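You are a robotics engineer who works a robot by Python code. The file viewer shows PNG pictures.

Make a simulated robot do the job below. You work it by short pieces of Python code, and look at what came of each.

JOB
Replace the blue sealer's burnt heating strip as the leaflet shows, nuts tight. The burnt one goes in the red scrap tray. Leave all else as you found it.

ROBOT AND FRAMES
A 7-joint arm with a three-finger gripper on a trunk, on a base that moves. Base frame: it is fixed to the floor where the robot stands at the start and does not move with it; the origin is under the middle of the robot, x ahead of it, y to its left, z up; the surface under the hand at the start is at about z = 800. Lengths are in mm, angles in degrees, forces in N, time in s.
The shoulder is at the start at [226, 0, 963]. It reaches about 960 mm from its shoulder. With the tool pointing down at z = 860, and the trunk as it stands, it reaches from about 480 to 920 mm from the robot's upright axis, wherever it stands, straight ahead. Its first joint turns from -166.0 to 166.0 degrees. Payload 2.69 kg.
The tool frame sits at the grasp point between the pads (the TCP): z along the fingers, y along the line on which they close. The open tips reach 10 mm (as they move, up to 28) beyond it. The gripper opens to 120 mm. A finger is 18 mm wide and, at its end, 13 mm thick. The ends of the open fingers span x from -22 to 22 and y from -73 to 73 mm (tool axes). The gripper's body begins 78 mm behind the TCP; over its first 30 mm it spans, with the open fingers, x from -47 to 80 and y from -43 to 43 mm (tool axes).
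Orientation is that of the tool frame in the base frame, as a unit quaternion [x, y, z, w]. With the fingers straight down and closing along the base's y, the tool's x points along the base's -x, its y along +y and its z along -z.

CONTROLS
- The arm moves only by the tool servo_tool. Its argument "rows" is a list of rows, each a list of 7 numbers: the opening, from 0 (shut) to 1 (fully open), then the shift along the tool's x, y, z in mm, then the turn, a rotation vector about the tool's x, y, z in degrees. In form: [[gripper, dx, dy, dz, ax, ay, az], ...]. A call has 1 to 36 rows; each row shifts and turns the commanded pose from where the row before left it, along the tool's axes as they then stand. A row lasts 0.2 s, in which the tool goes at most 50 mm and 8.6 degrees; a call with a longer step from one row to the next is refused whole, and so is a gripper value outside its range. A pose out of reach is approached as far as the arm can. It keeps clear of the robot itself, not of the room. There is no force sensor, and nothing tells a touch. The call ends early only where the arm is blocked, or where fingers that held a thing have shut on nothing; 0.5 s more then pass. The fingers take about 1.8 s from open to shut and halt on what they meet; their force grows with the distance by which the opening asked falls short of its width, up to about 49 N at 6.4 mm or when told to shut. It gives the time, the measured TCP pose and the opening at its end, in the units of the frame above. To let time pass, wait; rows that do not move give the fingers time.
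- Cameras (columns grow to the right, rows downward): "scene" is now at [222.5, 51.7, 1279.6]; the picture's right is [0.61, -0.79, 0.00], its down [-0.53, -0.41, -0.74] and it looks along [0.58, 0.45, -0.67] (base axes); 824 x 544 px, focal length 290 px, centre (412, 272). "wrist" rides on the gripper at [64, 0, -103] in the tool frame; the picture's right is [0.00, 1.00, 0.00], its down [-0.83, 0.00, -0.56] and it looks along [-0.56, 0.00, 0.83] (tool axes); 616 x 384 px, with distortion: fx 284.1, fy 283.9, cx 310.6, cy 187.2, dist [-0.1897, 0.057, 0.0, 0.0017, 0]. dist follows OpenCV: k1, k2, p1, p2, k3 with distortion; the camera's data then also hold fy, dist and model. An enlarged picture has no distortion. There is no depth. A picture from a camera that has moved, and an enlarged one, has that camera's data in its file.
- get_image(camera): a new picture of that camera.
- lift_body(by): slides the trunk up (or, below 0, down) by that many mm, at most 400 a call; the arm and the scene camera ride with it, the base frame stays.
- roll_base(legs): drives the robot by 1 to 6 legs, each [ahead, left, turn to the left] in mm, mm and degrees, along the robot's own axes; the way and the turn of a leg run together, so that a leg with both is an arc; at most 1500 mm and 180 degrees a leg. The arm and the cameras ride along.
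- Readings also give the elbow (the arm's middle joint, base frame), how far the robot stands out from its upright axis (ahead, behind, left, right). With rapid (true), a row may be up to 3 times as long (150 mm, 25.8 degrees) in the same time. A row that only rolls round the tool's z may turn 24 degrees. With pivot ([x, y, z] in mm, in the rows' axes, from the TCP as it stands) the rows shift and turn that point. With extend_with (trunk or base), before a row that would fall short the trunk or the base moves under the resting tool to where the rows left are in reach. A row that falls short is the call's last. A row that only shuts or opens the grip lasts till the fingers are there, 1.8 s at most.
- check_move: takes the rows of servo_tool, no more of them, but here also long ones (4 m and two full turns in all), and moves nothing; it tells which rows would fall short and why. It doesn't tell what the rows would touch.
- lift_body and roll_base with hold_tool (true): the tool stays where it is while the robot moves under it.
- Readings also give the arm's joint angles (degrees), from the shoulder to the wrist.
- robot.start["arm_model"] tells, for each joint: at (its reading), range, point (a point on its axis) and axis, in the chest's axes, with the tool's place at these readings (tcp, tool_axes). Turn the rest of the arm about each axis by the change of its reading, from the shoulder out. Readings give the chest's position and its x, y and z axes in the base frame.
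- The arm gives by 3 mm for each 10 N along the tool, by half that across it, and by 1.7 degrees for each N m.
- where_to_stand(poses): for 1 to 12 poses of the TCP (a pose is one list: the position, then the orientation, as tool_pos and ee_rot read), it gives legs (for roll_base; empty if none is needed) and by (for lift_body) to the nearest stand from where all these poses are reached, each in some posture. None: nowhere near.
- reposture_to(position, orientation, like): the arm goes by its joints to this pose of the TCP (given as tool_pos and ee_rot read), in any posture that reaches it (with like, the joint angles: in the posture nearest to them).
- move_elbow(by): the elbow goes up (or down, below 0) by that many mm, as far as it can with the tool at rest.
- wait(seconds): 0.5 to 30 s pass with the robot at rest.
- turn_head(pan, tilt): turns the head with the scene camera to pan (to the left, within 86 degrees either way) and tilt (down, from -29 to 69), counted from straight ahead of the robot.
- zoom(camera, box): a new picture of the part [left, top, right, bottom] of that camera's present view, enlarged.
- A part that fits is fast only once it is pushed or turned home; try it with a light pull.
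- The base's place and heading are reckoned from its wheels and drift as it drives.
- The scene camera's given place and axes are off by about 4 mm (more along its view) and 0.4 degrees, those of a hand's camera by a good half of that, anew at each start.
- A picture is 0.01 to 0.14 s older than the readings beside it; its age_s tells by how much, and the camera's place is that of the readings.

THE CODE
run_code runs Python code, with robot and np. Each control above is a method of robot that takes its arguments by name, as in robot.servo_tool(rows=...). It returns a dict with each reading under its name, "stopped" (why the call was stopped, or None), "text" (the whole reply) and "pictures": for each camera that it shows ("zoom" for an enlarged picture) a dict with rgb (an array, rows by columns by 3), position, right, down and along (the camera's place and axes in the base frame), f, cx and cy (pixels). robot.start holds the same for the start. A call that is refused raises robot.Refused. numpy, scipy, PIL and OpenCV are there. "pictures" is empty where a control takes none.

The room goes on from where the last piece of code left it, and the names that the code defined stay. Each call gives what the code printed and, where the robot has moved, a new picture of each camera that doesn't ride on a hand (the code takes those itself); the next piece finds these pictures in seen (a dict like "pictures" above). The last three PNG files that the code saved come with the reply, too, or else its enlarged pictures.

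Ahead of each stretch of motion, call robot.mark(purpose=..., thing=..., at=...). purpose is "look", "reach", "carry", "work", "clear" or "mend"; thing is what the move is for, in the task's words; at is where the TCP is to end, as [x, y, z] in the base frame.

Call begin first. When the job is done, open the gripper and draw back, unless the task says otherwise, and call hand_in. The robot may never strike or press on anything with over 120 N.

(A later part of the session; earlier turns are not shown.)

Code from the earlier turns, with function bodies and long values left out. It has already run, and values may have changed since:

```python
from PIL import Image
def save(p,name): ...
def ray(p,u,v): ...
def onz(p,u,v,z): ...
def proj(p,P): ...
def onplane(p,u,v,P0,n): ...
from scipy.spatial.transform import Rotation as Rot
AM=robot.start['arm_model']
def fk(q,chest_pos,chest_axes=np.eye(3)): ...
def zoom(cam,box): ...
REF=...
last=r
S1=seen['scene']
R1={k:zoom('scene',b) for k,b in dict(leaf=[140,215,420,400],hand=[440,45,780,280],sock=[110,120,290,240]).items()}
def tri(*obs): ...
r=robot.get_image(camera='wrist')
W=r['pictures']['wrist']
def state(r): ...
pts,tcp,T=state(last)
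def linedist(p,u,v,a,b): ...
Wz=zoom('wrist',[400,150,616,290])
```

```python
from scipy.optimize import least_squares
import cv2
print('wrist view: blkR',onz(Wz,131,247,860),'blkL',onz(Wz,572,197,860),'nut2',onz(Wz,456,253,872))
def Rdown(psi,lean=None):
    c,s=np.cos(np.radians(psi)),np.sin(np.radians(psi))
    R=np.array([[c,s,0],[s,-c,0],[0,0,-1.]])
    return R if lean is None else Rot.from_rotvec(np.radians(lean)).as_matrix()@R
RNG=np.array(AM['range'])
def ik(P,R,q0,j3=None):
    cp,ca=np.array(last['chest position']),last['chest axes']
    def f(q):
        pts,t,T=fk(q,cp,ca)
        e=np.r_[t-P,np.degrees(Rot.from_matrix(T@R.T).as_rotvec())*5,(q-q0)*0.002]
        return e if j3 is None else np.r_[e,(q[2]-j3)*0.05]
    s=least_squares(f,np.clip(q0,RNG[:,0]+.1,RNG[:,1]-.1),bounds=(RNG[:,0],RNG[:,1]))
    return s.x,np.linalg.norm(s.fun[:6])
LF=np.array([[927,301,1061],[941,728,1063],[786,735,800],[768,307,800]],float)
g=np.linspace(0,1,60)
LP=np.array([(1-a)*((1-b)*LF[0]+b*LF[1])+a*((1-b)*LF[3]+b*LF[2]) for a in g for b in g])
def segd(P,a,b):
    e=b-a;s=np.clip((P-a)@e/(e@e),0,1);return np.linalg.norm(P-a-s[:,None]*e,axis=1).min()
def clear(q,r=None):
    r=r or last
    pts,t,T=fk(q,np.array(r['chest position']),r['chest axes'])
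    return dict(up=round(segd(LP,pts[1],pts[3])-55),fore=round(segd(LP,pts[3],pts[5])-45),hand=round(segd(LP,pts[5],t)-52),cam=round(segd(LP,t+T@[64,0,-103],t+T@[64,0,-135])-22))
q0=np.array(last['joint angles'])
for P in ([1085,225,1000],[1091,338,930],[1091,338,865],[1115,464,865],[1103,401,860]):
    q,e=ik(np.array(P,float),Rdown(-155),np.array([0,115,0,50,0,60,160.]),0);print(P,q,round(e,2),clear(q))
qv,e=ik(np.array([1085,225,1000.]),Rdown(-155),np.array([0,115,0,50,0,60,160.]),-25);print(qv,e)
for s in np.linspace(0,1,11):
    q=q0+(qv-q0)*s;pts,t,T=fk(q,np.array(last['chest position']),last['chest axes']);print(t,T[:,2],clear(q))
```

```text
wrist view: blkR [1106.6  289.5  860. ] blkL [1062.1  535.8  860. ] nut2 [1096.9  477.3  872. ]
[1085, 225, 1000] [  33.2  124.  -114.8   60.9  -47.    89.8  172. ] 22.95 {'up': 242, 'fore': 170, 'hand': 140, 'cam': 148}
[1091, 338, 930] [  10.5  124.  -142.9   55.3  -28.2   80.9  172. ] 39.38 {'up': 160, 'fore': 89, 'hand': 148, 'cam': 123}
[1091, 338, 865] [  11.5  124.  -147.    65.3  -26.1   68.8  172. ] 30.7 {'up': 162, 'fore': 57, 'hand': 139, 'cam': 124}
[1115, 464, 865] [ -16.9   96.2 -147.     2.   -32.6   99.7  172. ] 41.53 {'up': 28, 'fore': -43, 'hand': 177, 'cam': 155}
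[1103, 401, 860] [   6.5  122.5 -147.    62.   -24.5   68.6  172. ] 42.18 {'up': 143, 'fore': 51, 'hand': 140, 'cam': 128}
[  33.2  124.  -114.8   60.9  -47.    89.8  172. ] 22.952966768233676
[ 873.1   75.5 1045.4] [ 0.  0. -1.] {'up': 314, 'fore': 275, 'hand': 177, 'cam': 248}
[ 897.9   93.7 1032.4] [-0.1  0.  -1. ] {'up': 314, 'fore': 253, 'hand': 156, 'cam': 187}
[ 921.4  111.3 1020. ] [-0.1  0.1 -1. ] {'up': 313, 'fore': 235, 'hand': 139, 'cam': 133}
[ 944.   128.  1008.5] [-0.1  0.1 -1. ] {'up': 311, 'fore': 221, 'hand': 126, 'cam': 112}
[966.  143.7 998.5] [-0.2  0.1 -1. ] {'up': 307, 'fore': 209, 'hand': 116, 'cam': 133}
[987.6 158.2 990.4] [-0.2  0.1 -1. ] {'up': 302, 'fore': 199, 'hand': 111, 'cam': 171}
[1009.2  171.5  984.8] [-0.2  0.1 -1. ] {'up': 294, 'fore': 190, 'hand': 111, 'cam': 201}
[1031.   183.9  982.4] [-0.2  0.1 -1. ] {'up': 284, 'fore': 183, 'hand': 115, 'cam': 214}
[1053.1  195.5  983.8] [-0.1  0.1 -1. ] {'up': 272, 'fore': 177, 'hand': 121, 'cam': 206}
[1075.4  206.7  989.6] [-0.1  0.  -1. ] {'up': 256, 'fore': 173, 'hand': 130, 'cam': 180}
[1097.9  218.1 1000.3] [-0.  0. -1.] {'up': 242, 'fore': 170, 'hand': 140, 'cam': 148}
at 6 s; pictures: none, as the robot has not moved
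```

```python
print(tri((Wz,131,247),(R1['seal'],392,142)))
for P in ([1085,225,1000],[1091,338,930],[1091,338,860],[1110,470,860],[1095,405,855]):
  for j3 in (-145,-130,-115,-100,-85):
    q,e=ik(np.array(P,float),Rdown(-90),np.array([10,115,-130,50,-30,70,120.]),j3);print(P,q,round(e,2),clear(q))
qv,e=ik(np.array([1085,225,1000.]),Rdown(-90),np.array([10,115,-130,50,-30,70,120.]),-115);print(qv,e)
```

```text
(array([1099.6,  283.8,  871. ]), [3.2, 3.2])
[1085, 225, 1000] [  37.5  124.  -108.4   68.3  -51.9   87.9  114.7] 0.03 {'up': 260, 'fore': 168, 'hand': 123, 'cam': 193}
[1085, 225, 1000] [  37.5  124.  -108.4   68.3  -51.9   87.9  114.7] 0.02 {'up': 260, 'fore': 168, 'hand': 123, 'cam': 193}
[1085, 225, 1000] [  37.5  124.  -108.4   68.3  -51.9   87.9  114.7] 0.01 {'up': 260, 'fore': 168, 'hand': 123, 'cam': 193}
[1085, 225, 1000] [  39.   119.1 -100.1   68.3  -59.4   92.1  117.6] 0.0 {'up': 254, 'fore': 165, 'hand': 123, 'cam': 193}
[1085, 225, 1000] [ 39.5 109.1 -85.2  68.3 -73.7 101.2 121.6] 0.0 {'up': 239, 'fore': 156, 'hand': 123, 'cam': 193}
[1091, 338, 930] [  23.3  124.  -120.9   70.9  -46.8   77.3  123.3] 0.03 {'up': 202, 'fore': 91, 'hand': 111, 'cam': 144}
[1091, 338, 930] [  23.3  124.  -120.9   71.   -46.8   77.3  123.3] 0.01 {'up': 203, 'fore': 91, 'hand': 111, 'cam': 144}
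[1091, 338, 930] [  25.2  121.  -115.1   71.   -52.1   79.9  125.5] 0.0 {'up': 198, 'fore': 88, 'hand': 111, 'cam': 144}
[1091, 338, 930] [  28.5  111.9 -100.1   71.   -66.1   88.1  130.5] 0.0 {'up': 184, 'fore': 77, 'hand': 111, 'cam': 144}
[1091, 338, 930] [ 29.  101.4 -85.2  71.  -80.7  98.2 133.5] 0.0 {'up': 167, 'fore': 62, 'hand': 111, 'cam': 144}
[1091, 338, 860] [  18.7  124.  -133.9   74.3  -40.7   66.3  120.9] 0.01 {'up': 185, 'fore': 51, 'hand': 111, 'cam': 157}
[1091, 338, 860] [  20.4  122.4 -130.    74.3  -44.3   67.8  122.7] 0.0 {'up': 184, 'fore': 50, 'hand': 111, 'cam': 157}
[1091, 338, 860] [  26.1  114.6 -115.1   74.3  -58.5   75.   128.8] 0.0 {'up': 179, 'fore': 45, 'hand': 111, 'cam': 157}
[1091, 338, 860] [  29.4  104.7 -100.2   74.3  -73.1   84.5  133.1] 0.0 {'up': 173, 'fore': 39, 'hand': 111, 'cam': 157}
[1091, 338, 860] [ 29.9  93.5 -85.2  74.3 -87.9  95.5 135. ] 0.0 {'up': 160, 'fore': 33, 'hand': 111, 'cam': 157}
[1110, 470, 860] [  -2.4  119.7 -145.    57.5  -32.    70.5  123.6] 0.0 {'up': 118, 'fore': 40, 'hand': 125, 'cam': 169}
[1110, 470, 860] [   3.3  115.1 -130.    57.5  -46.    74.7  129.1] 0.0 {'up': 100, 'fore': 31, 'hand': 125, 'cam': 169}
[1110, 470, 860] [   7.5  108.9 -115.1   57.5  -60.3   80.6  133.6] 0.0 {'up': 81, 'fore': 16, 'hand': 125, 'cam': 169}
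[1110, 470, 860] [   9.9  101.5 -100.1   57.5  -74.9   87.8  136.6] 0.0 {'up': 64, 'fore': -7, 'hand': 125, 'cam': 169}
[1110, 470, 860] [ 10.3  93.4 -85.2  57.5 -89.7  95.8 137.7] 0.0 {'up': 47, 'fore': -36, 'hand': 125, 'cam': 169}
[1095, 405, 855] [   7.3  124.  -142.    69.4  -34.1   65.5  122.3] 0.01 {'up': 154, 'fore': 46, 'hand': 112, 'cam': 159}
[1095, 405, 855] [  12.7  119.6 -130.    69.4  -45.3   69.6  127.6] 0.0 {'up': 144, 'fore': 38, 'hand': 112, 'cam': 159}
[1095, 405, 855] [  17.9  112.3 -115.1   69.4  -59.5   76.5  133.1] 0.0 {'up': 132, 'fore': 24, 'hand': 112, 'cam': 159}
[1095, 405, 855] [  20.9  103.1 -100.2   69.4  -74.2   85.4  136.9] 0.0 {'up': 122, 'fore': 7, 'hand': 112, 'cam': 159}
[1095, 405, 855] [ 21.4  92.9 -85.2  69.3 -89.   95.5 138.4] 0.0 {'up': 107, 'fore': -6, 'hand': 112, 'cam': 159}
[  37.5  124.  -108.4   68.3  -51.9   87.9  114.7] 0.00580609736066078
at 6 s; pictures: none, as the robot has not moved
```

```python
def quat(R): return [float(x) for x in Rot.from_matrix(R).as_quat()]
def psi_of(r):
    R=Rot.from_quat(r['ee_rot']).as_matrix();return np.degrees(np.arctan2(R[1,0],R[0,0]))
def rep(r):
    global last
    last=r
    R=Rot.from_quat(r['ee_rot']).as_matrix()
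    print('t',r['t'],'pos',r['tool_pos'],'psi %.1f'%psi_of(r),'tilt',np.round(np.degrees(R[:2,2]),2).tolist(),'grip',r['grip_width'],'q',r['joint angles'],'chest',r['chest position'],clear(np.array(r['joint angles']),r),'STOP' if r['stopped'] else '',r['stopped'] or '')
    return r
def pathcheck(q1):
    q0=np.array(last['joint angles']);m={};xs=[];zs=[]
    for s in np.linspace(0,1,21):
        q=q0+(q1-q0)*s
        for k,v in clear(q).items(): m[k]=min(m.get(k,1e9),v)
        t=fk(q,np.array(last['chest position']),last['chest axes'])[1];xs.append(t[0]);zs.append(t[2])
    return m,round(max(xs)),round(min(zs))
P=np.array([1090,300,975.]);R=Rdown(-82)
qv,e=ik(P,R,np.array([10,115,-130,50,-30,70,120.]),-108);print(qv,e,pathcheck(qv))
if min(pathcheck(qv)[0].values())>60:
    robot.mark(purpose='reach',thing='near nut',at=[1085,338,870])
    r=rep(robot.reposture_to(position=P.tolist(),orientation=quat(R),like=qv.tolist()))
    W=robot.get_image(camera='wrist')['pictures']['wrist'];save(W,'a.png')
    V1=[zoom('wrist',[210,30,410,200]),zoom('wrist',[230,180,390,300])]
    save(V1[0],'b.png');save(V1[1],'c.png')
```

```text
[  30.3  121.3 -108.1   68.9  -54.5   86.5  114.7] 3.1952852203916744e-05 ({'up': 222, 'fore': 124, 'hand': 78, 'cam': 85}, 1090, 972)
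t 11.3 pos [1090.1, 299.0, 974.5] psi -82.1 tilt [-0.17, 0.15] grip 120.1 q [30.1, 121.6, -108.8, 68.7, -53.7, 86.2, 114.4] chest [383.6, 256.4, 1033.6] {'up': 221, 'fore': 124, 'hand': 112, 'cam': 163}
at 11 s; pictures: scene, a.png, b.png, c.png
```

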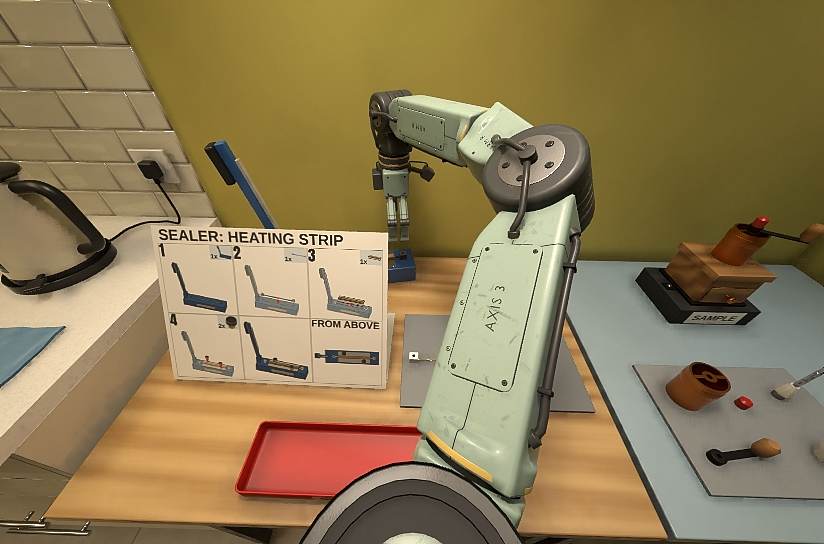

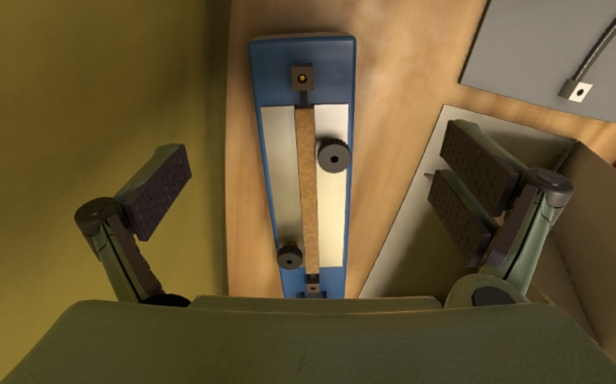

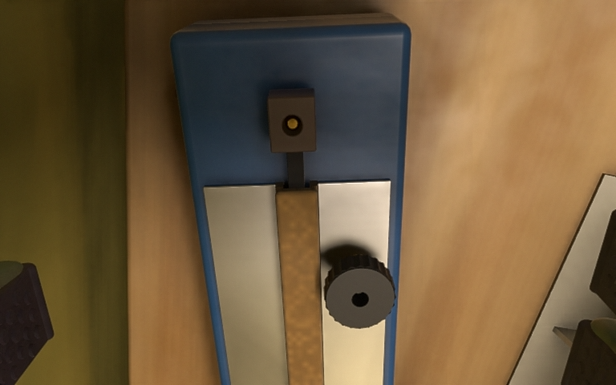

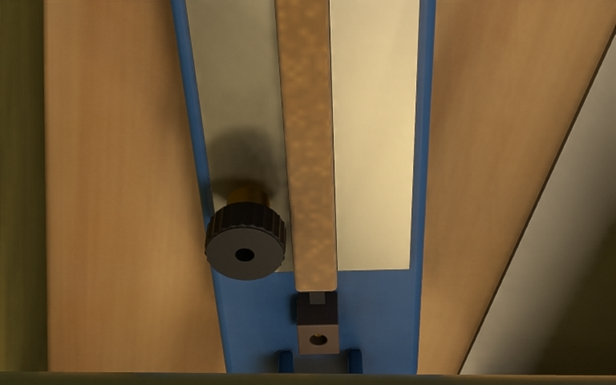

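```python
print('blkR',tri((V1[0],292.5,125.5),(Wz,131,247)),tri((V1[0],292.5,125.5),(R1['seal'],392,142)))
print('blkL',tri((V1[1],318,339.5),(Wz,572,197)))
print('nut2',tri((V1[1],244.5,255),(Wz,456,253)))
print('nut1',tri((V1[0],360,299),(REF['seal'],370,150)))
N1a=zoom('wrist',[282,122,386,188]);N2a=zoom('wrist',[250,232,354,298]);BRa=zoom('wrist',[250,50,354,116])
save(N1a,'a.png');save(N2a,'b.png');save(BRa,'c.png')
print({k:v for k,v in N1a.items() if k!='rgb'})
```

```text
blkR (array([1097. ,  282.5,  869.3]), [0.1, 0.1]) (array([1097.3,  282.6,  876.3]), [1.7, 1.7])
blkL (array([1054. ,  520.9,  869.1]), [0.2, 0.2])
nut2 (array([1087.4,  463.8,  880.9]), [0.4, 0.4])
nut1 (array([1064.8,  334.6,  883.2]), [2.3, 2.3])
{'position': array([1098. ,  235.6, 1078.6]), 'right': array([-1. , -0.1,  0. ]), 'down': array([-0.1,  0.8,  0.6]), 'along': array([-0.1,  0.6, -0.8]), 'f': 1619.2, 'cx': 171.0, 'cy': 380.4, 'age_s': 0.049}
at 11 s; pictures: a.png, b.png, c.png
```

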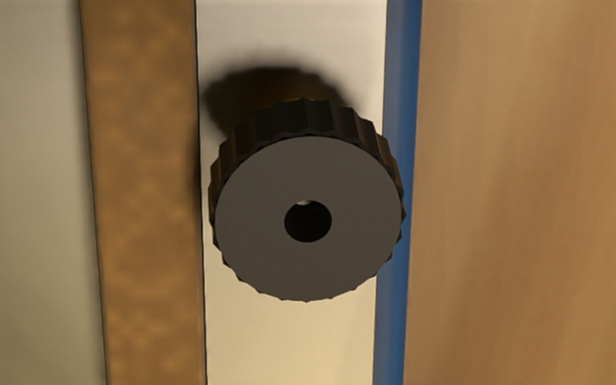

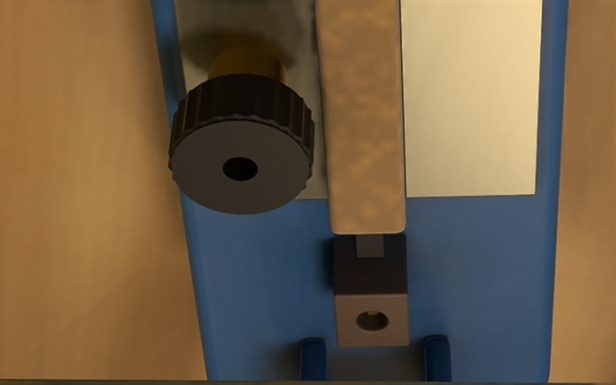

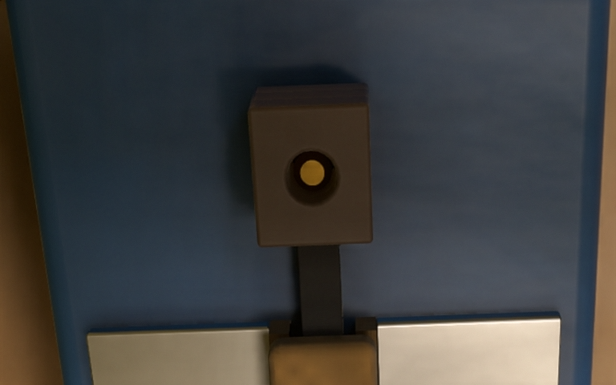

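```python
from scipy.spatial.transform import Slerp
CMD=dict(P=np.array([1090,300,975.]),R=Rdown(-82),g=120.)
def mkrows(poses):
    P,R=CMD['P'],CMD['R'];rows=[]
    for P2,R2,g in poses:
        rows.append([float(np.clip(g/120,0,1))]+(R.T@(P2-P)).tolist()+np.degrees(Rot.from_matrix(R.T@R2).as_rotvec()).tolist())
        P,R=P2,R2
    return [[0.0 if abs(x)<1e-7 else float(x) for x in r] for r in rows]
def send(poses,quiet=False):
    global last
    for i in range(0,len(poses),36):
        ch=poses[i:i+36];r=robot.servo_tool(rows=mkrows(ch))
        CMD.update(P=np.array(ch[-1][0],float),R=ch[-1][1],g=ch[-1][2]);last=r
        if r['stopped']:
            rep(r);print(r['text']);raise RuntimeError('stopped')
    if not quiet: rep(r);print('   meas-cmd',np.array(r['tool_pos'])-CMD['P'],np.round(np.degrees(Rot.from_matrix(Rot.from_quat(r['ee_rot']).as_matrix()@CMD['R'].T).as_rotvec()),2).tolist())
    return r
def plan(wps,v=35,w=7.5,blend=0):
    # wps: list of (P,R or None,g or None); v mm/row, w deg/row
    Ps=[CMD['P']];Rs=[CMD['R']];gs=[CMD['g']];ts=[0]
    for wp in wps:
        P,R,g=wp[:3];vv=wp[3] if len(wp)>3 else v
        P=np.array(P,float);R=Rs[-1] if R is None else R;g=gs[-1] if g is None else g
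        d=max(np.linalg.norm(P-Ps[-1])/vv,np.degrees(Rot.from_matrix(Rs[-1].T@R).magnitude())/w,abs(g-gs[-1])/14,0.2)
        Ps.append(P);Rs.append(R);gs.append(g);ts.append(ts[-1]+int(np.ceil(d-1e-6)))
    t=np.arange(1,ts[-1]+1);sl=Slerp(ts,Rot.from_matrix(Rs));Ps=np.array(Ps)
    X=np.c_[[np.interp(t,ts,Ps[:,k]) for k in range(3)]].T
    for _ in range(blend):
        Y=np.vstack([Ps[0],X]);X[:-1]=0.25*Y[:-2]+0.5*Y[1:-1]+0.25*Y[2:]
    return [(X[i],sl(t[i]).as_matrix(),float(np.interp(t[i],ts,gs))) for i in range(len(t))]
def go(P,R=None,g=None,v=35,w=7.5,quiet=False): return send(plan([(P,R,g)],v,w),quiet)
def grip(g,quiet=False): return send([(CMD['P'],CMD['R'],g)],quiet)
def wproj(P,W):
    d=np.array(P,float)-W['position'];X=np.array([[d@W['right'],d@W['down'],d@W['along']]])
    K=np.array([[W['f'],0,W['cx']],[0,W['fy'],W['cy']],[0,0,1]])
    return cv2.projectPoints(X,np.zeros(3),np.zeros(3),K,np.array(W['dist'],float))[0].ravel()
def wpic(): return robot.get_image(camera='wrist')['pictures']['wrist']
def wz(P,W,s=52):
    u,v=wproj(P,W);h=s*384/616;u=np.clip(u,s,616-s);v=np.clip(v,h,384-h)
    z=zoom('wrist',[u-s,v-h,u+s,v+h]);z['cmdP']=CMD['P'].copy();z['cmdR']=CMD['R'].copy();z['tp']=np.array(last['tool_pos']);z['tq']=np.array(last['ee_rot']);return z
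def sz(P,s=68):
    S=robot.get_image(camera='scene')['pictures']['scene']
    u,v=proj(S,P);h=s*544/824;return zoom('scene',[u-s,v-h,u+s,v+h])
n1=onz(N1a,308,221.5,881);n2=onz(N2a,240,168.5,881);print(n1,n2)
go([n1[0],n1[1],940],Rdown(-127),40)
W=wpic();save(W,'a.png');N1b=wz(n1,W,80);save(N1b,'b.png');save(sz([1065,334,930]),'c.png')
```

```text
[1063.9  338.4  881. ] [1087.5  462.9  881. ]
t 13.0 pos [1063.6, 336.7, 940.6] psi -127.2 tilt [0.05, -0.1] grip 39.6 q [32.2, 115.4, -99.8, 78.4, -63.4, 86.2, 170.6] chest [382.3, 257.0, 1034.5] {'up': 213, 'fore': 85, 'hand': 83, 'cam': 76}  
   meas-cmd [-0.3 -1.7  0.6] [-0.1, -0.05, -0.18]
at 13 s; pictures: scene, a.png, b.png, c.png
```

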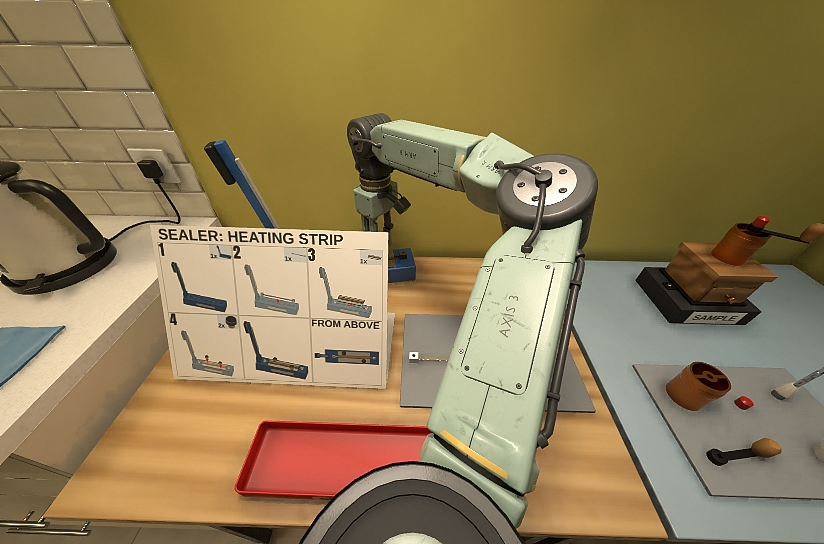

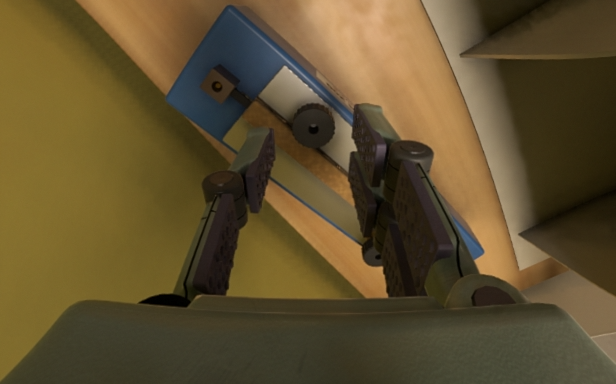

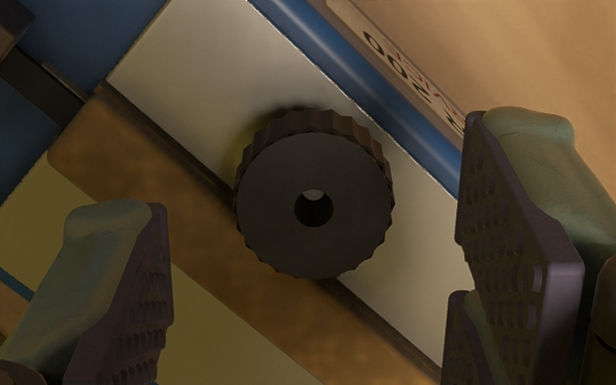

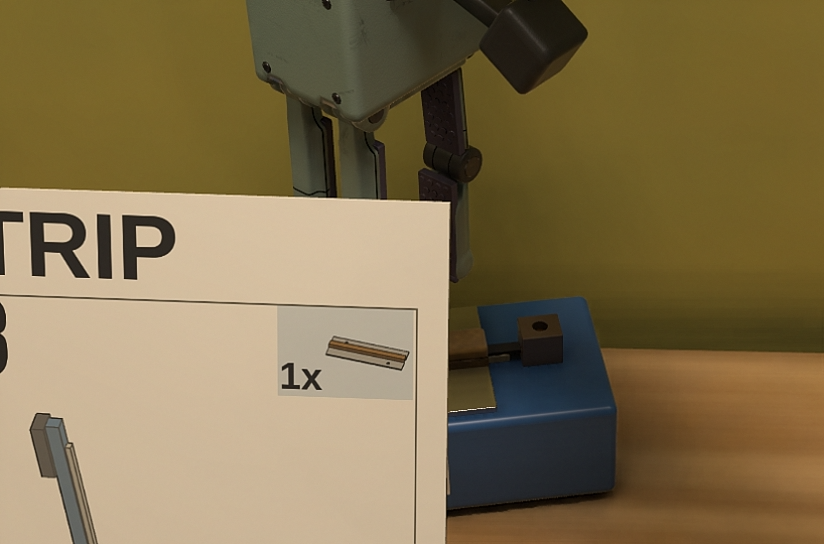

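```python
BRb=wz([1097,282.5,869],W,52);save(BRb,'a.png')
Fb=zoom('wrist',[240,95,400,205]);save(Fb,'b.png')
def enh(p,name,gam=0.6,sc=2):
    im=(255*(p['rgb']/255.)**gam).astype(np.uint8);Image.fromarray(im).resize((im.shape[1]*sc,im.shape[0]*sc),Image.BICUBIC).save(name)
enh(Fb,'b.png')
Rm=Rot.from_quat(last['ee_rot']).as_matrix()
with np.printoptions(precision=4):
    print(Rm.T@(W['position']-last['tool_pos']),Rm.T@W['right'],Rm.T@W['down'],Rm.T@W['along'])
print(tri((N1a,308,221.5),(N1b,314,208.5)))
```

```text
[  63.3761    0.5165 -102.7448] [0.0043 0.9999 0.0027] [-0.8306  0.005  -0.5569] [-0.5569  0.0001  0.8306]
(array([1063.8,  340.1,  879.1]), [0.7, 0.7])
at 13 s; pictures: a.png, b.png
```

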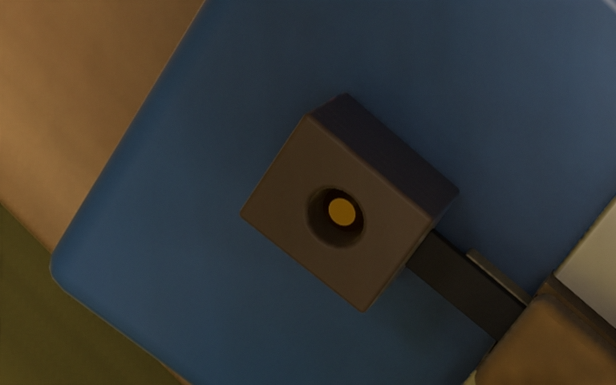

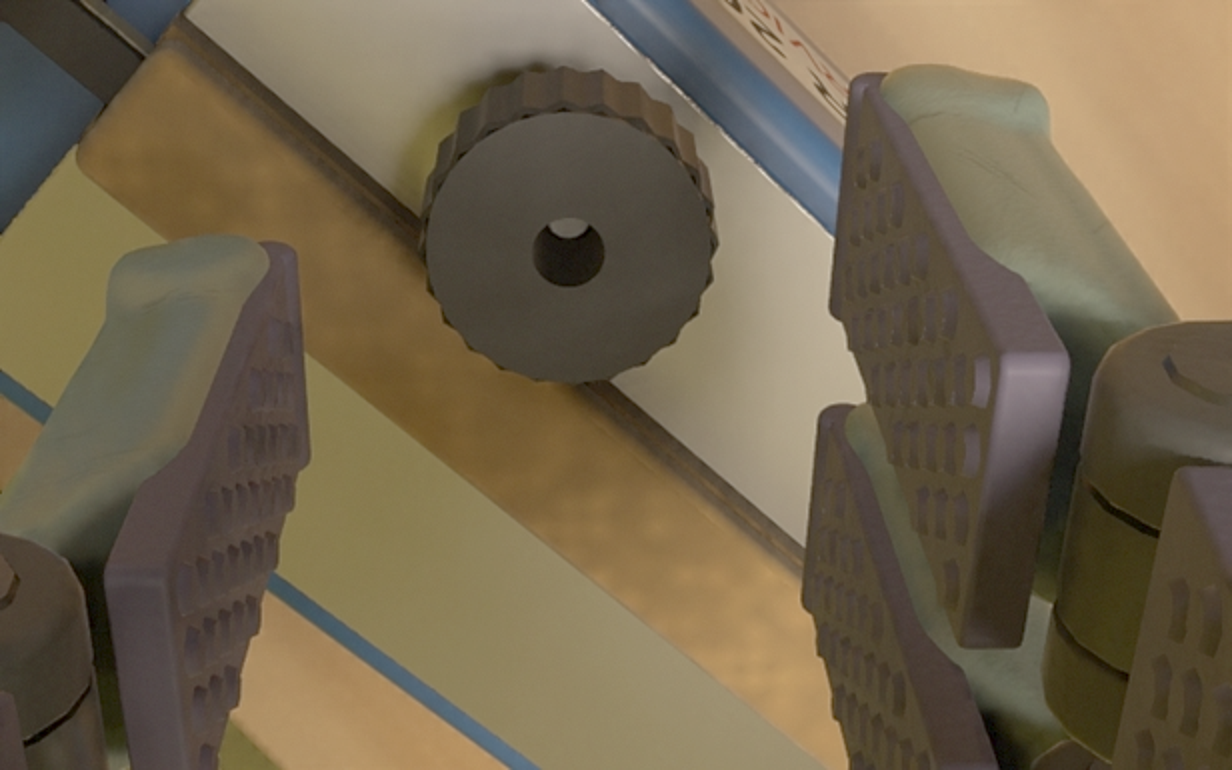

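```python
a=np.radians(33.9)
CAM0=dict(position=np.array([64,0,-103.]),right=np.array([0,1.,0]),down=np.array([-np.cos(a),0,-np.sin(a)]),along=np.array([-np.sin(a),0,np.cos(a)]))
def toolcam(p,C=None):
    C=C or CAM0;q=dict(C);q.update(f=p['f'],cx=p['cx'],cy=p['cy']);return q
FP=[(849,76,1),(830,317,1),(818,408,1),(802,608,1),(297,245,-1),(311,466,-1),(1003,358,1),(960,645,1),(108,572,-1)]
for u,v,s in FP: print(onplane(toolcam(Fb),u/2,v/2,[0,s*19.8,0],[0,1,0]))
for p in (N1a,N1b):
    print(p['position'],np.round(p['along'],4).tolist())
print(tri((BRa,313,178),(BRb,336,216.5)),tri((BRa,313,178),(BRb,336,216.5),(Wz,131,247)))
print('pin top',tri((BRa,312.5,172.5),(BRb,342,211.5)))
```

```text
[24.6 19.8 23.2]
[ 7.9 19.8 22.3]
[-0.2 19.8 24.1]
[-17.3  19.8  23.4]
[  6.2 -19.8  39.6]
[-12.4 -19.8  37.8]
[ 27.8  19.8 -26.5]
[ 12.5  19.8 -26.2]
[ 18.8 -19.8 -29.7]
[1098.   235.6 1078.6] [-0.0802, 0.5527, -0.8295]
[1024.8  286.7 1043.4] [0.3372, 0.4423, -0.8311]
(array([1097.3,  283.7,  867. ]), [0.8, 0.8]) (array([1097.3,  283.4,  868.4]), [0.8, 1.0, 0.5])
pin top (array([1097.5,  283.7,  864.1]), [0.8, 0.8])
at 13 s; pictures: none, as the robot has not moved
```

```python
def camR(C): return np.c_[C['right'],C['down'],C['along']]
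def corr(p,x):
    # x: offset in camera axes (mm), rotvec in camera axes (deg)
    R=camR(p);U,_,Vt=np.linalg.svd(R);R=U@Vt
    R2=R@Rot.from_rotvec(np.radians(x[3:6])).as_matrix();q=dict(p)
    q.update(position=np.array(p['position'])+R@x[:3],right=R2[:,0],down=R2[:,1],along=R2[:,2]);return q
OBS=dict(blkR=[(BRa,313,178),(BRb,336,216.5),(Wz,131,247)],nut1=[(N1a,308,221.5),(N1b,314,208.5)],nut2=[(N2a,240,168.5),(Wz,456,253)],blkL=[(N2a,372,320),(Wz,572,197)])
def rayres(p,u,v,X):
    o,d=ray(p,u,v);e=X-o;return e-d*(e@d)
def fit(verbose=True):
    keys=list(OBS)
    def f(z):
        x=z[:6];zt,zp,hw,sp=z[6:10];res=[x[:3]/2.2,x[3:]/0.25,[(zt-27.8)/0.5,(hw-8.8)/0.3,(sp-13)/0.4]]
        C=corr(toolcam(Fb),x)
        Xs=[(sp+hw,1,zt),(sp-hw,1,zt),(-sp+hw,1,zt),(-sp-hw,1,zt),(hw,-1,zt),(-hw,-1,zt),(sp+hw,1,zp),(sp-hw,1,zp),(hw,-1,zp)]
        for (u,v,s),X in zip(FP,Xs): res.append(rayres(C,u/2,v/2,np.array([X[0],X[1]*z[10],X[2]]))/0.3)
        res.append([(z[10]-19.9)/0.3])
        for i,k in enumerate(keys):
            for p,u,v in OBS[k]: res.append(rayres(corr(p,x),u,v,z[11+3*i:14+3*i])/0.7)
        return np.concatenate(res)
    s=least_squares(f,np.r_[np.zeros(6),28,-28,9,13,19.8,np.concatenate([tri(*OBS[k])[0] for k in keys])])
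    print(np.round(s.x[:11],2).tolist(),'cost',s.cost)
    for i,k in enumerate(keys):print(k,s.x[11+3*i:14+3*i])
    return s.x[:6]
XC=fit()
def C(p): return corr(p,XC)
print('nut1 in tool frame',[onplane(C(toolcam(N1b)),314,208.5,[0,0,z],[0,0,1]) for z in (58,60,62)])
```

```text
[-0.71, 3.27, 1.71, 0.65, 0.07, -0.23, 27.82, -19.12, 8.86, 12.9, 20.23] cost 107.23041410813774
blkR [1098.8  284.8  864.7]
nut1 [1064.7  340.2  881.3]
nut2 [1087.3  465.7  877.2]
blkL [1053.5  522.4  865.5]
nut1 in tool frame [array([-3.6,  1.1, 58. ]), array([-4.4,  1.2, 60. ]), array([-5.2,  1.2, 62. ])]
at 13 s; pictures: none, as the robot has not moved
```

```python
def fit(show=False):
    keys=list(OBS)
    def f(z,pr=False):
        x=z[:6];zt,zp,hw,sp,yt,yp,hp=z[6:13];res=[x[:3]/2.2,x[3:]/0.25,[(zt-27.8)/0.5,(hw-8.8)/0.6,(sp-13)/0.6,(yt-19.9)/0.4,(yp-19.9)/2,(hp-9)/2]]
        Cc=corr(toolcam(Fb),x)
        Xs=[(sp+hw,yt,zt),(sp-hw,yt,zt),(-sp+hw,yt,zt),(-sp-hw,yt,zt),(hw,-yt,zt),(-hw,-yt,zt),(sp+hp,yp,zp),(sp-hp,yp,zp),(hp,-yp,zp)]
        for (u,v,s),X in zip(FP,Xs): res.append(rayres(Cc,u/2,v/2,np.array(X))/0.3)
        for i,k in enumerate(keys):
            for p,u,v in OBS[k]: res.append(rayres(corr(p,x),u,v,z[13+3*i:16+3*i])/0.7)
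        if pr:
            for r_ in res: print(np.array(r_))
        return np.concatenate(res)
    s=least_squares(f,np.r_[np.zeros(6),28,-28,9,13,19.8,19.8,9,np.concatenate([tri(*OBS[k])[0] for k in keys])])
    print(np.round(s.x[:13],2).tolist(),'cost',s.cost)
    for i,k in enumerate(keys):print(k,s.x[13+3*i:16+3*i])
    if show:f(s.x,True)
    return s.x[:6]
XC=fit(True)
print('nut1 in tool frame',[onplane(C(toolcam(N1b)),314,208.5,[0,0,z],[0,0,1]) for z in (58,60,62)])
print(Fb['f'],Fb['cx'],Fb['cy'])
```

```text
[-0.2, 2.07, -2.63, 0.06, -0.13, -0.27, 27.97, -17.19, 9.18, 12.98, 20.05, 23.16, 8.85] cost 28.281433007977352
blkR [1098.5  283.6  869.5]
nut1 [1064.6  340.   882.3]
nut2 [1087.9  466.   881.1]
blkL [1054.   523.   869.4]
[-0.1  0.9 -1.2]
[ 0.2 -0.5 -1.1]
[ 0.3  0.6 -0.   0.4  1.6 -0.1]
[ 0.1 -0.9  0.2]
[-0.2 -1.6  0.1]
[-0.1 -0.7  0.1]
[ 0.1 -1.2  0.3]
[-0.5 -2.4 -0.6]
[-0.1 -1.7 -0.3]
[ 0.3  2.  -0.4]
[-0.1  2.1 -0.6]
[-0.4  4.4  1. ]
[0.7 0.4 0.1]
[-0.7 -0.6 -0.3]
[0.  0.3 0.2]
[0.3 0.6 0.3]
[-0.3 -0.6 -0.3]
[ 0.1 -0.4 -0.5]
[-0.1  0.4  0.5]
[ 0.1 -0.6 -0.8]
[-0.1  0.6  0.8]
nut1 in tool frame [array([-3.3,  1. , 58. ]), array([-4.2,  1. , 60. ]), array([-5. ,  1.1, 62. ])]
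959.2 274.6 323.6
at 13 s; pictures: none, as the robot has not moved
```

```python
print('ridge corner',tri((C(BRa),273,346),(C(Fb),39,80)))
P=CMD['P']+CMD['R']@np.array([-3.8,1.0,0]);P[2]=899.5
go(P,v=20)
W=wpic();N1c=wz([1064.6,340,882],W,80);enh(N1c,'b.png');BRc=wz([1097,282.5,869],W,52);save(BRc,'c.png');save(W,'a.png')
```

```text
ridge corner (array([1101.1,  309.1,  865.7]), [0.8, 0.8])
t 14.2 pos [1066.8, 342.8, 898.2] psi -126.9 tilt [-0.1, -0.05] grip 39.6 q [31.5, 112.6, -102.3, 79.8, -65.6, 82.7, 171.7] chest [382.3, 257.0, 1034.5] {'up': 201, 'fore': 57, 'hand': 85, 'cam': 82}  
   meas-cmd [ 1.4  0.7 -1.3] [-0.05, 0.1, 0.08]
at 14 s; pictures: scene, b.png, c.png, a.png
```

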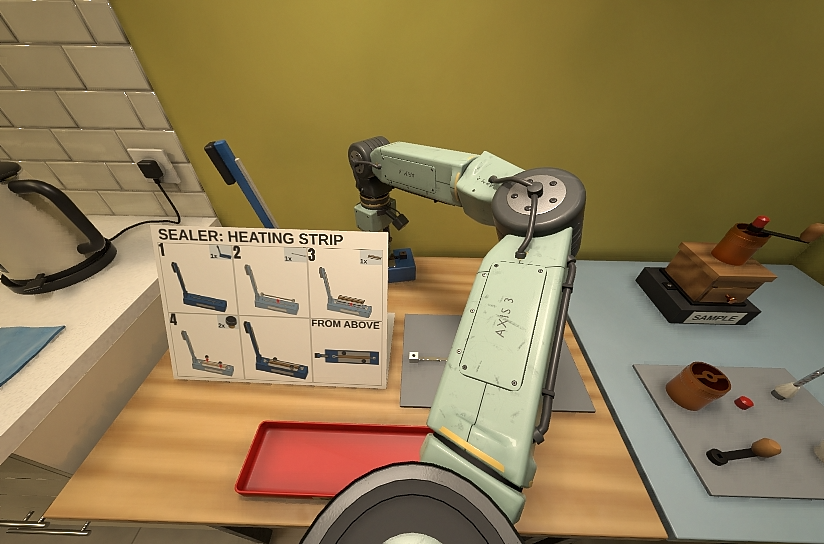

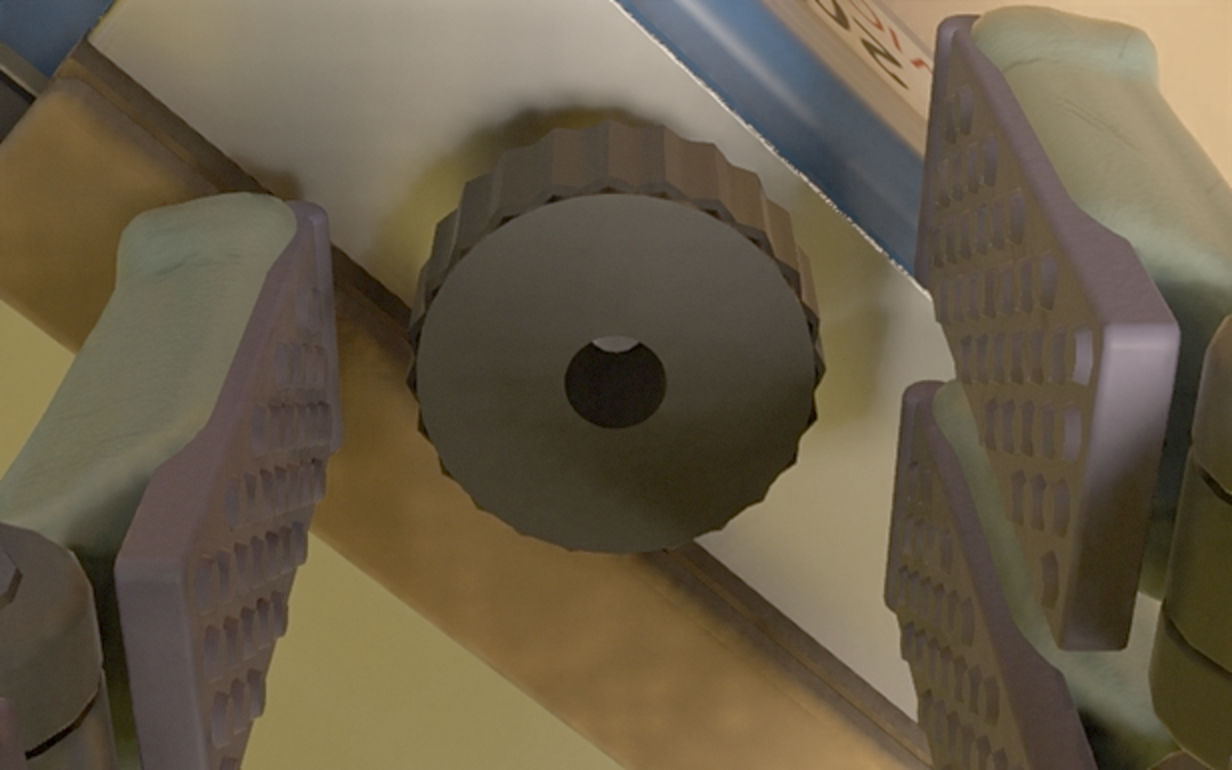

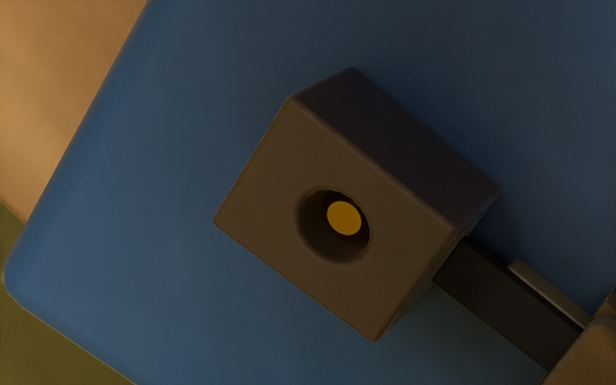

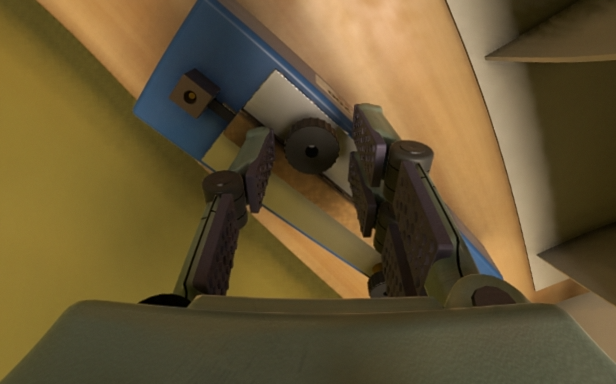

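```python
OBS['nut1'].append((N1c,307.7,191));OBS['blkR'].append((BRc,333,225.5))
XC=fit()
for p,w in ((N1a,185),(Fb,142.5),(N1c,200)):
    q=C(p);d=(np.array([1064.6,340.5,882])-q['position'])@q['along'];print(d,w*d/p['f'],p['position']-Rot.from_quat(last['ee_rot']).as_matrix()@[64,0,-103])
print('nut1 in tool frame',[onplane(C(toolcam(N1c)),307.7,191,[0,0,z],[0,0,1]) for z in (15,17,19)])
print(CMD['P'],state(last)[1])
print('ridge corner',tri((C(BRa),273,346),(C(Fb),39,80)))
```

```text
[-0.23, 1.68, -2.95, -0.1, -0.13, -0.25, 27.98, -17.05, 9.21, 13.02, 20.09, 23.25, 8.9] cost 30.144212325690255
blkR [1098.6  283.5  870.9]
nut1 [1064.7  339.6  883.8]
nut2 [1087.9  465.5  882.4]
blkL [1054.1  522.5  870.6]
226.61076863377153 25.89117601114608 [1136.3  286.7  975.5]
174.23239151070797 25.88419077384892 [1063.1  337.8  940.3]
138.33474804378483 26.132945696379487 [1066.3  341.4  900.3]
nut1 in tool frame [array([ 2.9, -0. , 15. ]), array([ 1.9, -0. , 17. ]), array([ 0.9, -0. , 19. ])]
[1065.4  342.1  899.5] [1066.1  342.5  899.9]
ridge corner (array([1101. ,  309.1,  866.1]), [0.8, 0.8])
at 14 s; pictures: none, as the robot has not moved
```

```python
robot.mark(purpose='work',thing='near nut (unscrew)',at=[1064.5,340.5,900])
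go(CMD['P']+CMD['R']@np.array([1.7,0,0]),g=32,quiet=True)
grip(17)
W=wpic();NB=[232,100,392,200]
def nutpic(name=None):
    z=zoom('wrist',NB);z['cmdP']=CMD['P'].copy();z['cmdR']=CMD['R'].copy()
    if name: enh(z,name)
    return z
G0=nutpic('a.png');SE0=zoom('scene',[375,240,435,290])
def turn(deg,dz=0,step=24,quiet=False,g=None):
    n=int(np.ceil(abs(deg)/step-1e-9));P0,R0=CMD['P'].copy(),CMD['R']
    return send([(P0+[0,0,dz*(i+1)/n],Rot.from_rotvec([0,0,np.radians(deg*(i+1)/n)]).as_matrix()@R0,CMD['g'] if g is None else g) for i in range(n)],quiet)
turn(45,step=15)
G1=nutpic('b.png');SE1=zoom('scene',[375,240,435,290]);save(SE1,'c.png')
```

```text
t 16.1 pos [1064.9, 341.1, 900.1] psi -127.0 tilt [0.1, -0.21] grip 25.4 q [31.8, 112.7, -102.3, 80.1, -65.5, 82.8, 171.7] chest [382.5, 257.0, 1034.4] {'up': 203, 'fore': 57, 'hand': 84, 'cam': 81}  
   meas-cmd [0.5 0.4 0.6] [-0.21, -0.1, -0.02]
t 17.1 pos [1065.5, 341.4, 899.3] psi -82.3 tilt [0.33, -0.14] grip 25.4 q [32.4, 109.6, -98.2, 80.1, -69.6, 85.6, 128.1] chest [382.8, 257.0, 1034.4] {'up': 199, 'fore': 54, 'hand': 85, 'cam': 129}  
   meas-cmd [ 1.1  0.7 -0.2] [-0.14, -0.33, -0.3]
at 17 s; pictures: scene, a.png, b.png, c.png
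```

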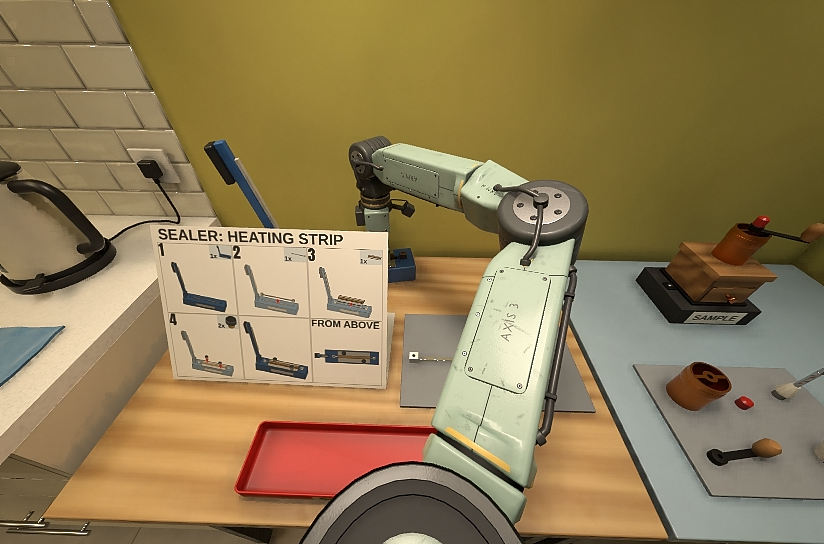

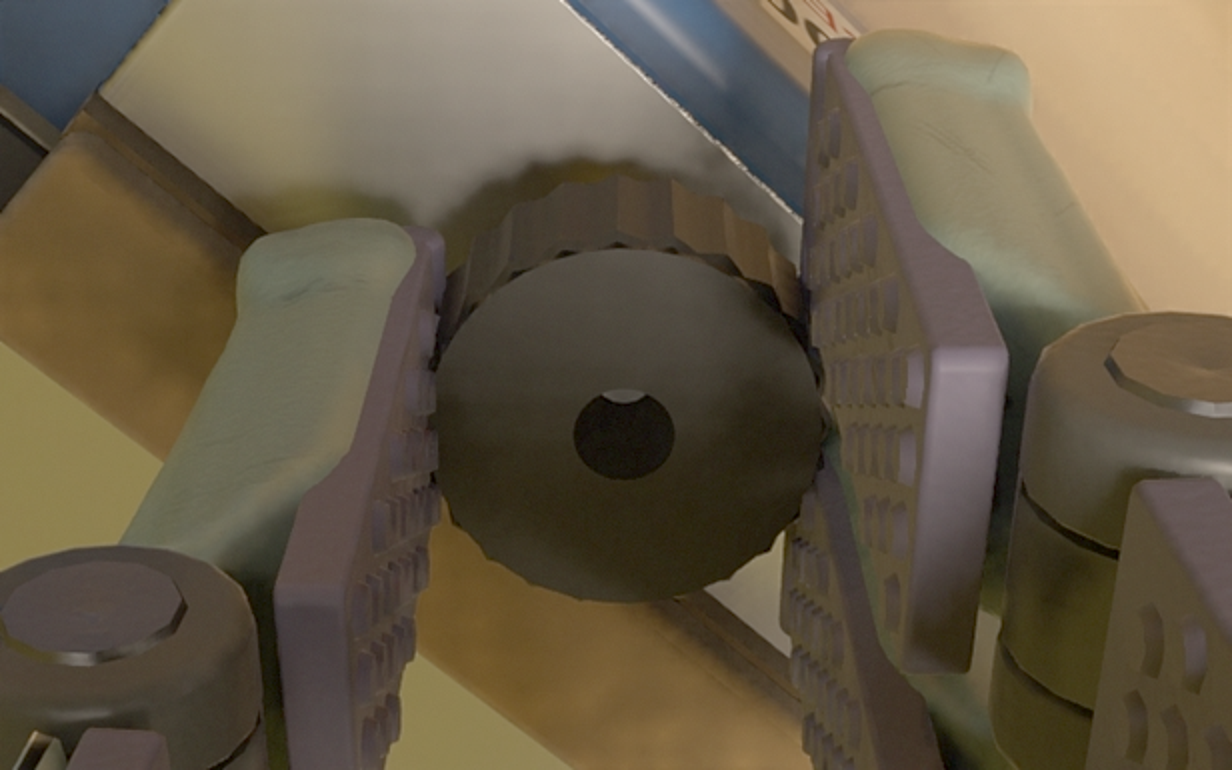

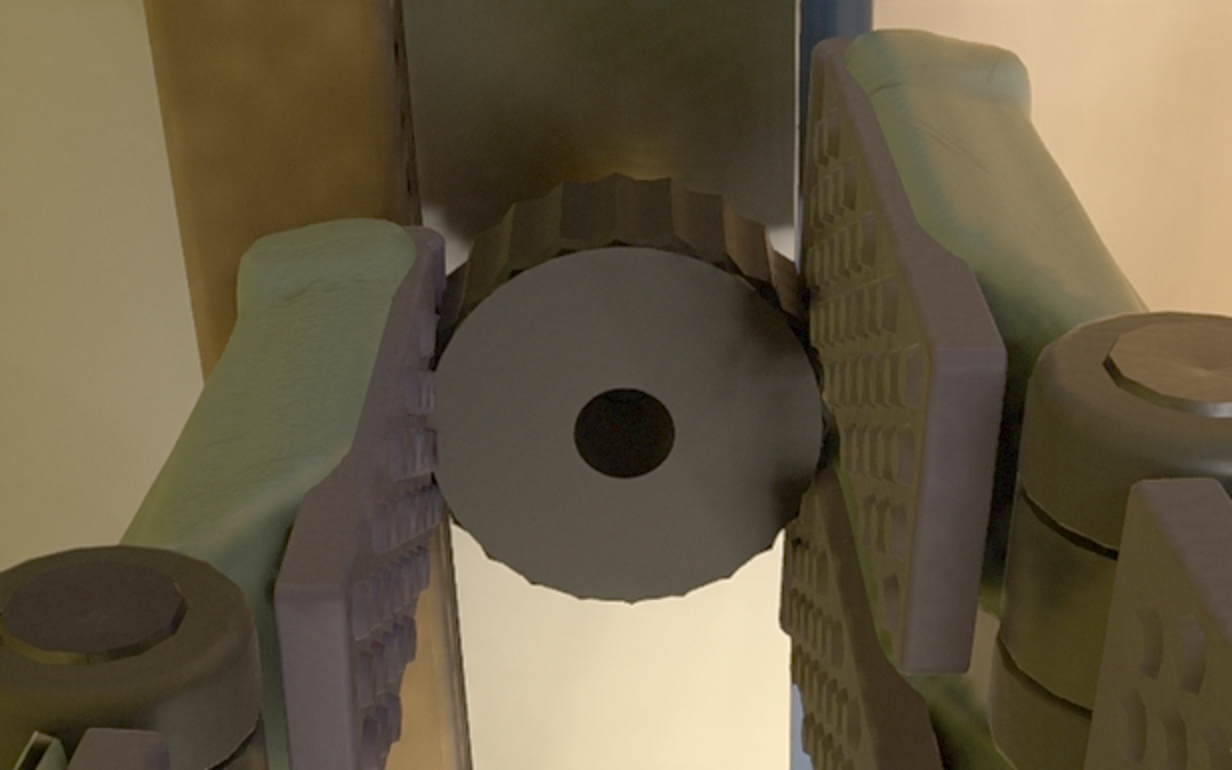

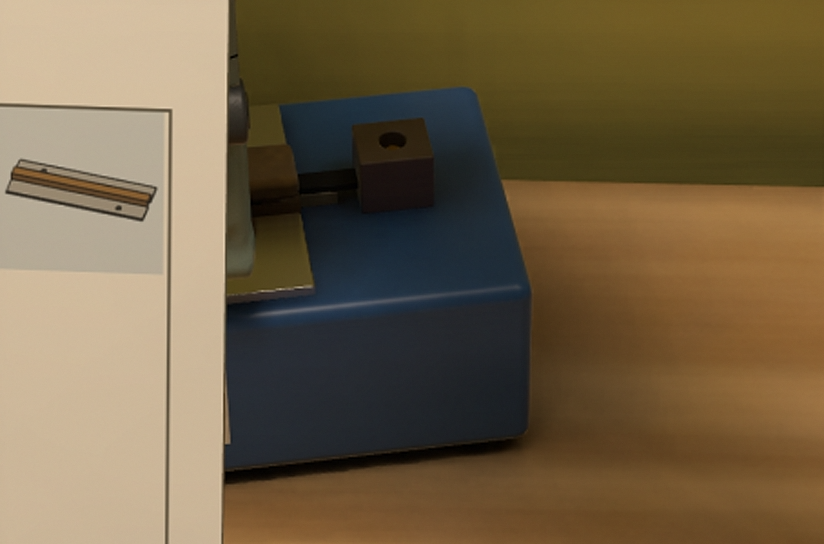

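```python
for j3 in (-100,-85,-70,-55,-40):
    q,e=ik(CMD['P'],CMD['R'],np.array(last['joint angles']),j3);print(q,clear(q))
turn(144,dz=0.6)
G2=nutpic('a.png')
```

```text
[  32.3  111.  -100.    80.3  -67.6   84.3  127.3] {'up': 201, 'fore': 55, 'hand': 84, 'cam': 129}
[ 32.9  98.6 -85.1  80.3 -82.3  96.2 130.5] {'up': 184, 'fore': 42, 'hand': 84, 'cam': 129}
[ 30.2  86.3 -70.2  80.3 -97.3 108.8 130.6] {'up': 155, 'fore': 26, 'hand': 84, 'cam': 129}
[  27.6   80.6  -62.4   80.3 -105.3  115.   129.2] {'up': 135, 'fore': 18, 'hand': 84, 'cam': 129}
[  27.6   80.6  -62.4   80.3 -105.3  115.   129.2] {'up': 135, 'fore': 18, 'hand': 84, 'cam': 129}
t 18.8 pos [1065.6, 340.7, 898.8] psi 61.8 tilt [0.1, 0.06] grip 24.8 q [32.8, 101.8, -88.8, 80.0, -78.6, 93.0, -13.9] chest [382.6, 257.1, 1034.4] {'up': 188, 'fore': 45, 'hand': 85, 'cam': 145}  
   meas-cmd [ 1.2 -0.  -1.3] [0.06, -0.1, -0.15]
at 19 s; pictures: scene, a.png
```

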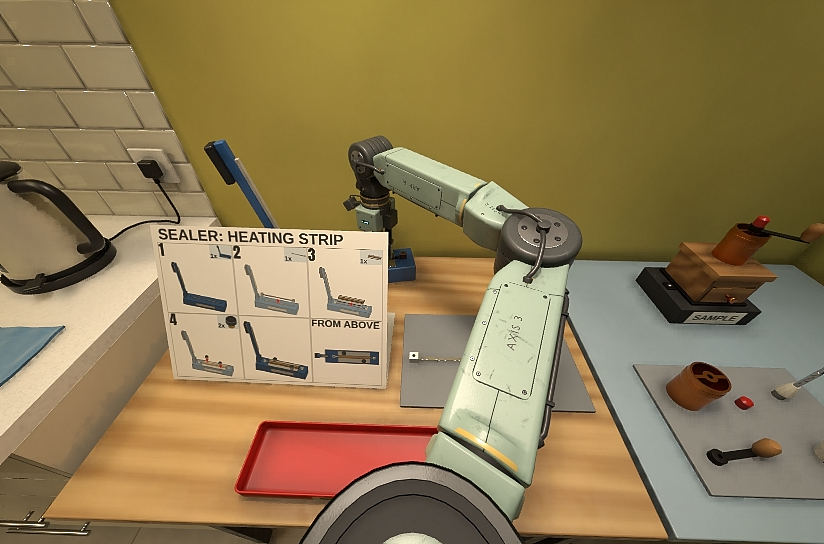

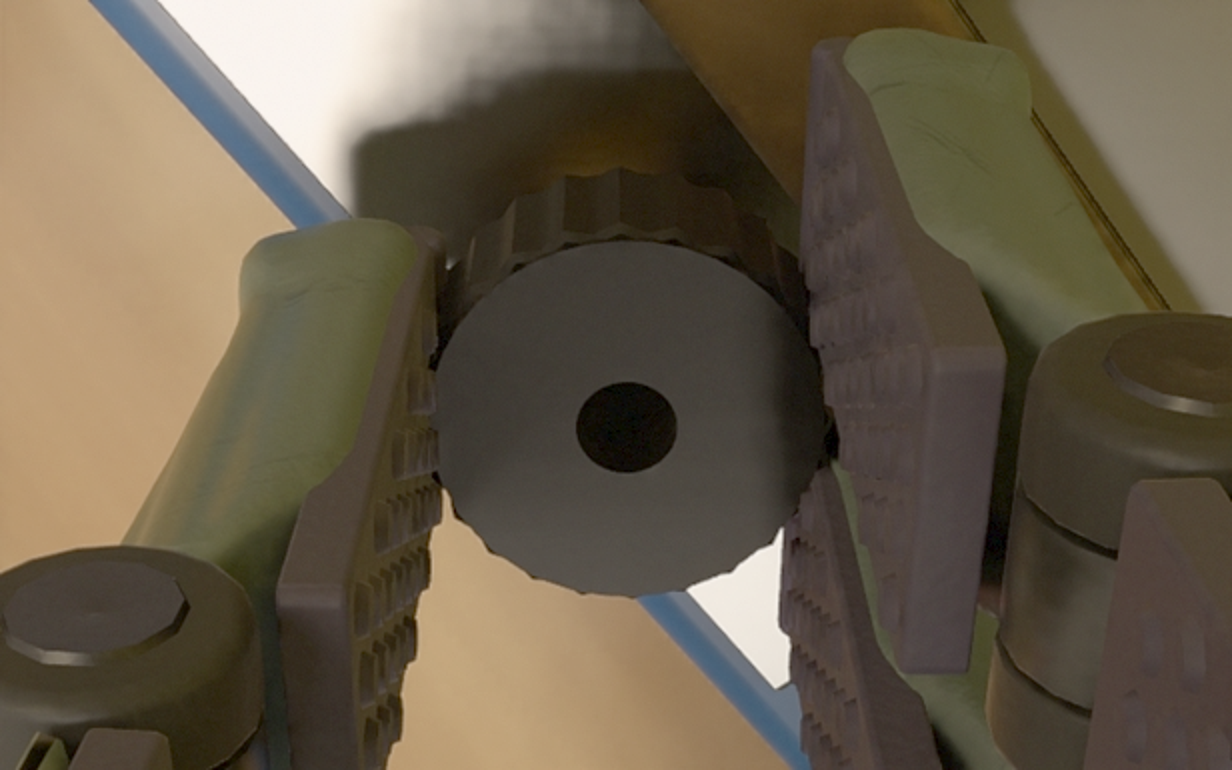

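```python
W=wpic();BRd=wz([1098,283.5,870],W,52);save(BRd,'c.png')
turn(152,dz=1.0)
G3=nutpic('a.png');W=wpic();save(W,'b.png')
```

```text
t 20.5 pos [1064.8, 339.7, 899.3] psi -146.3 tilt [-0.07, 0.22] grip 24.8 q [32.6, 97.4, -83.5, 79.9, -83.7, 97.5, -165.2] chest [382.7, 257.1, 1034.4] {'up': 181, 'fore': 41, 'hand': 85, 'cam': 67}  
   meas-cmd [ 0.4 -1.  -1.8] [0.22, 0.07, -0.28]
at 21 s; pictures: scene, c.png, a.png, b.png
```

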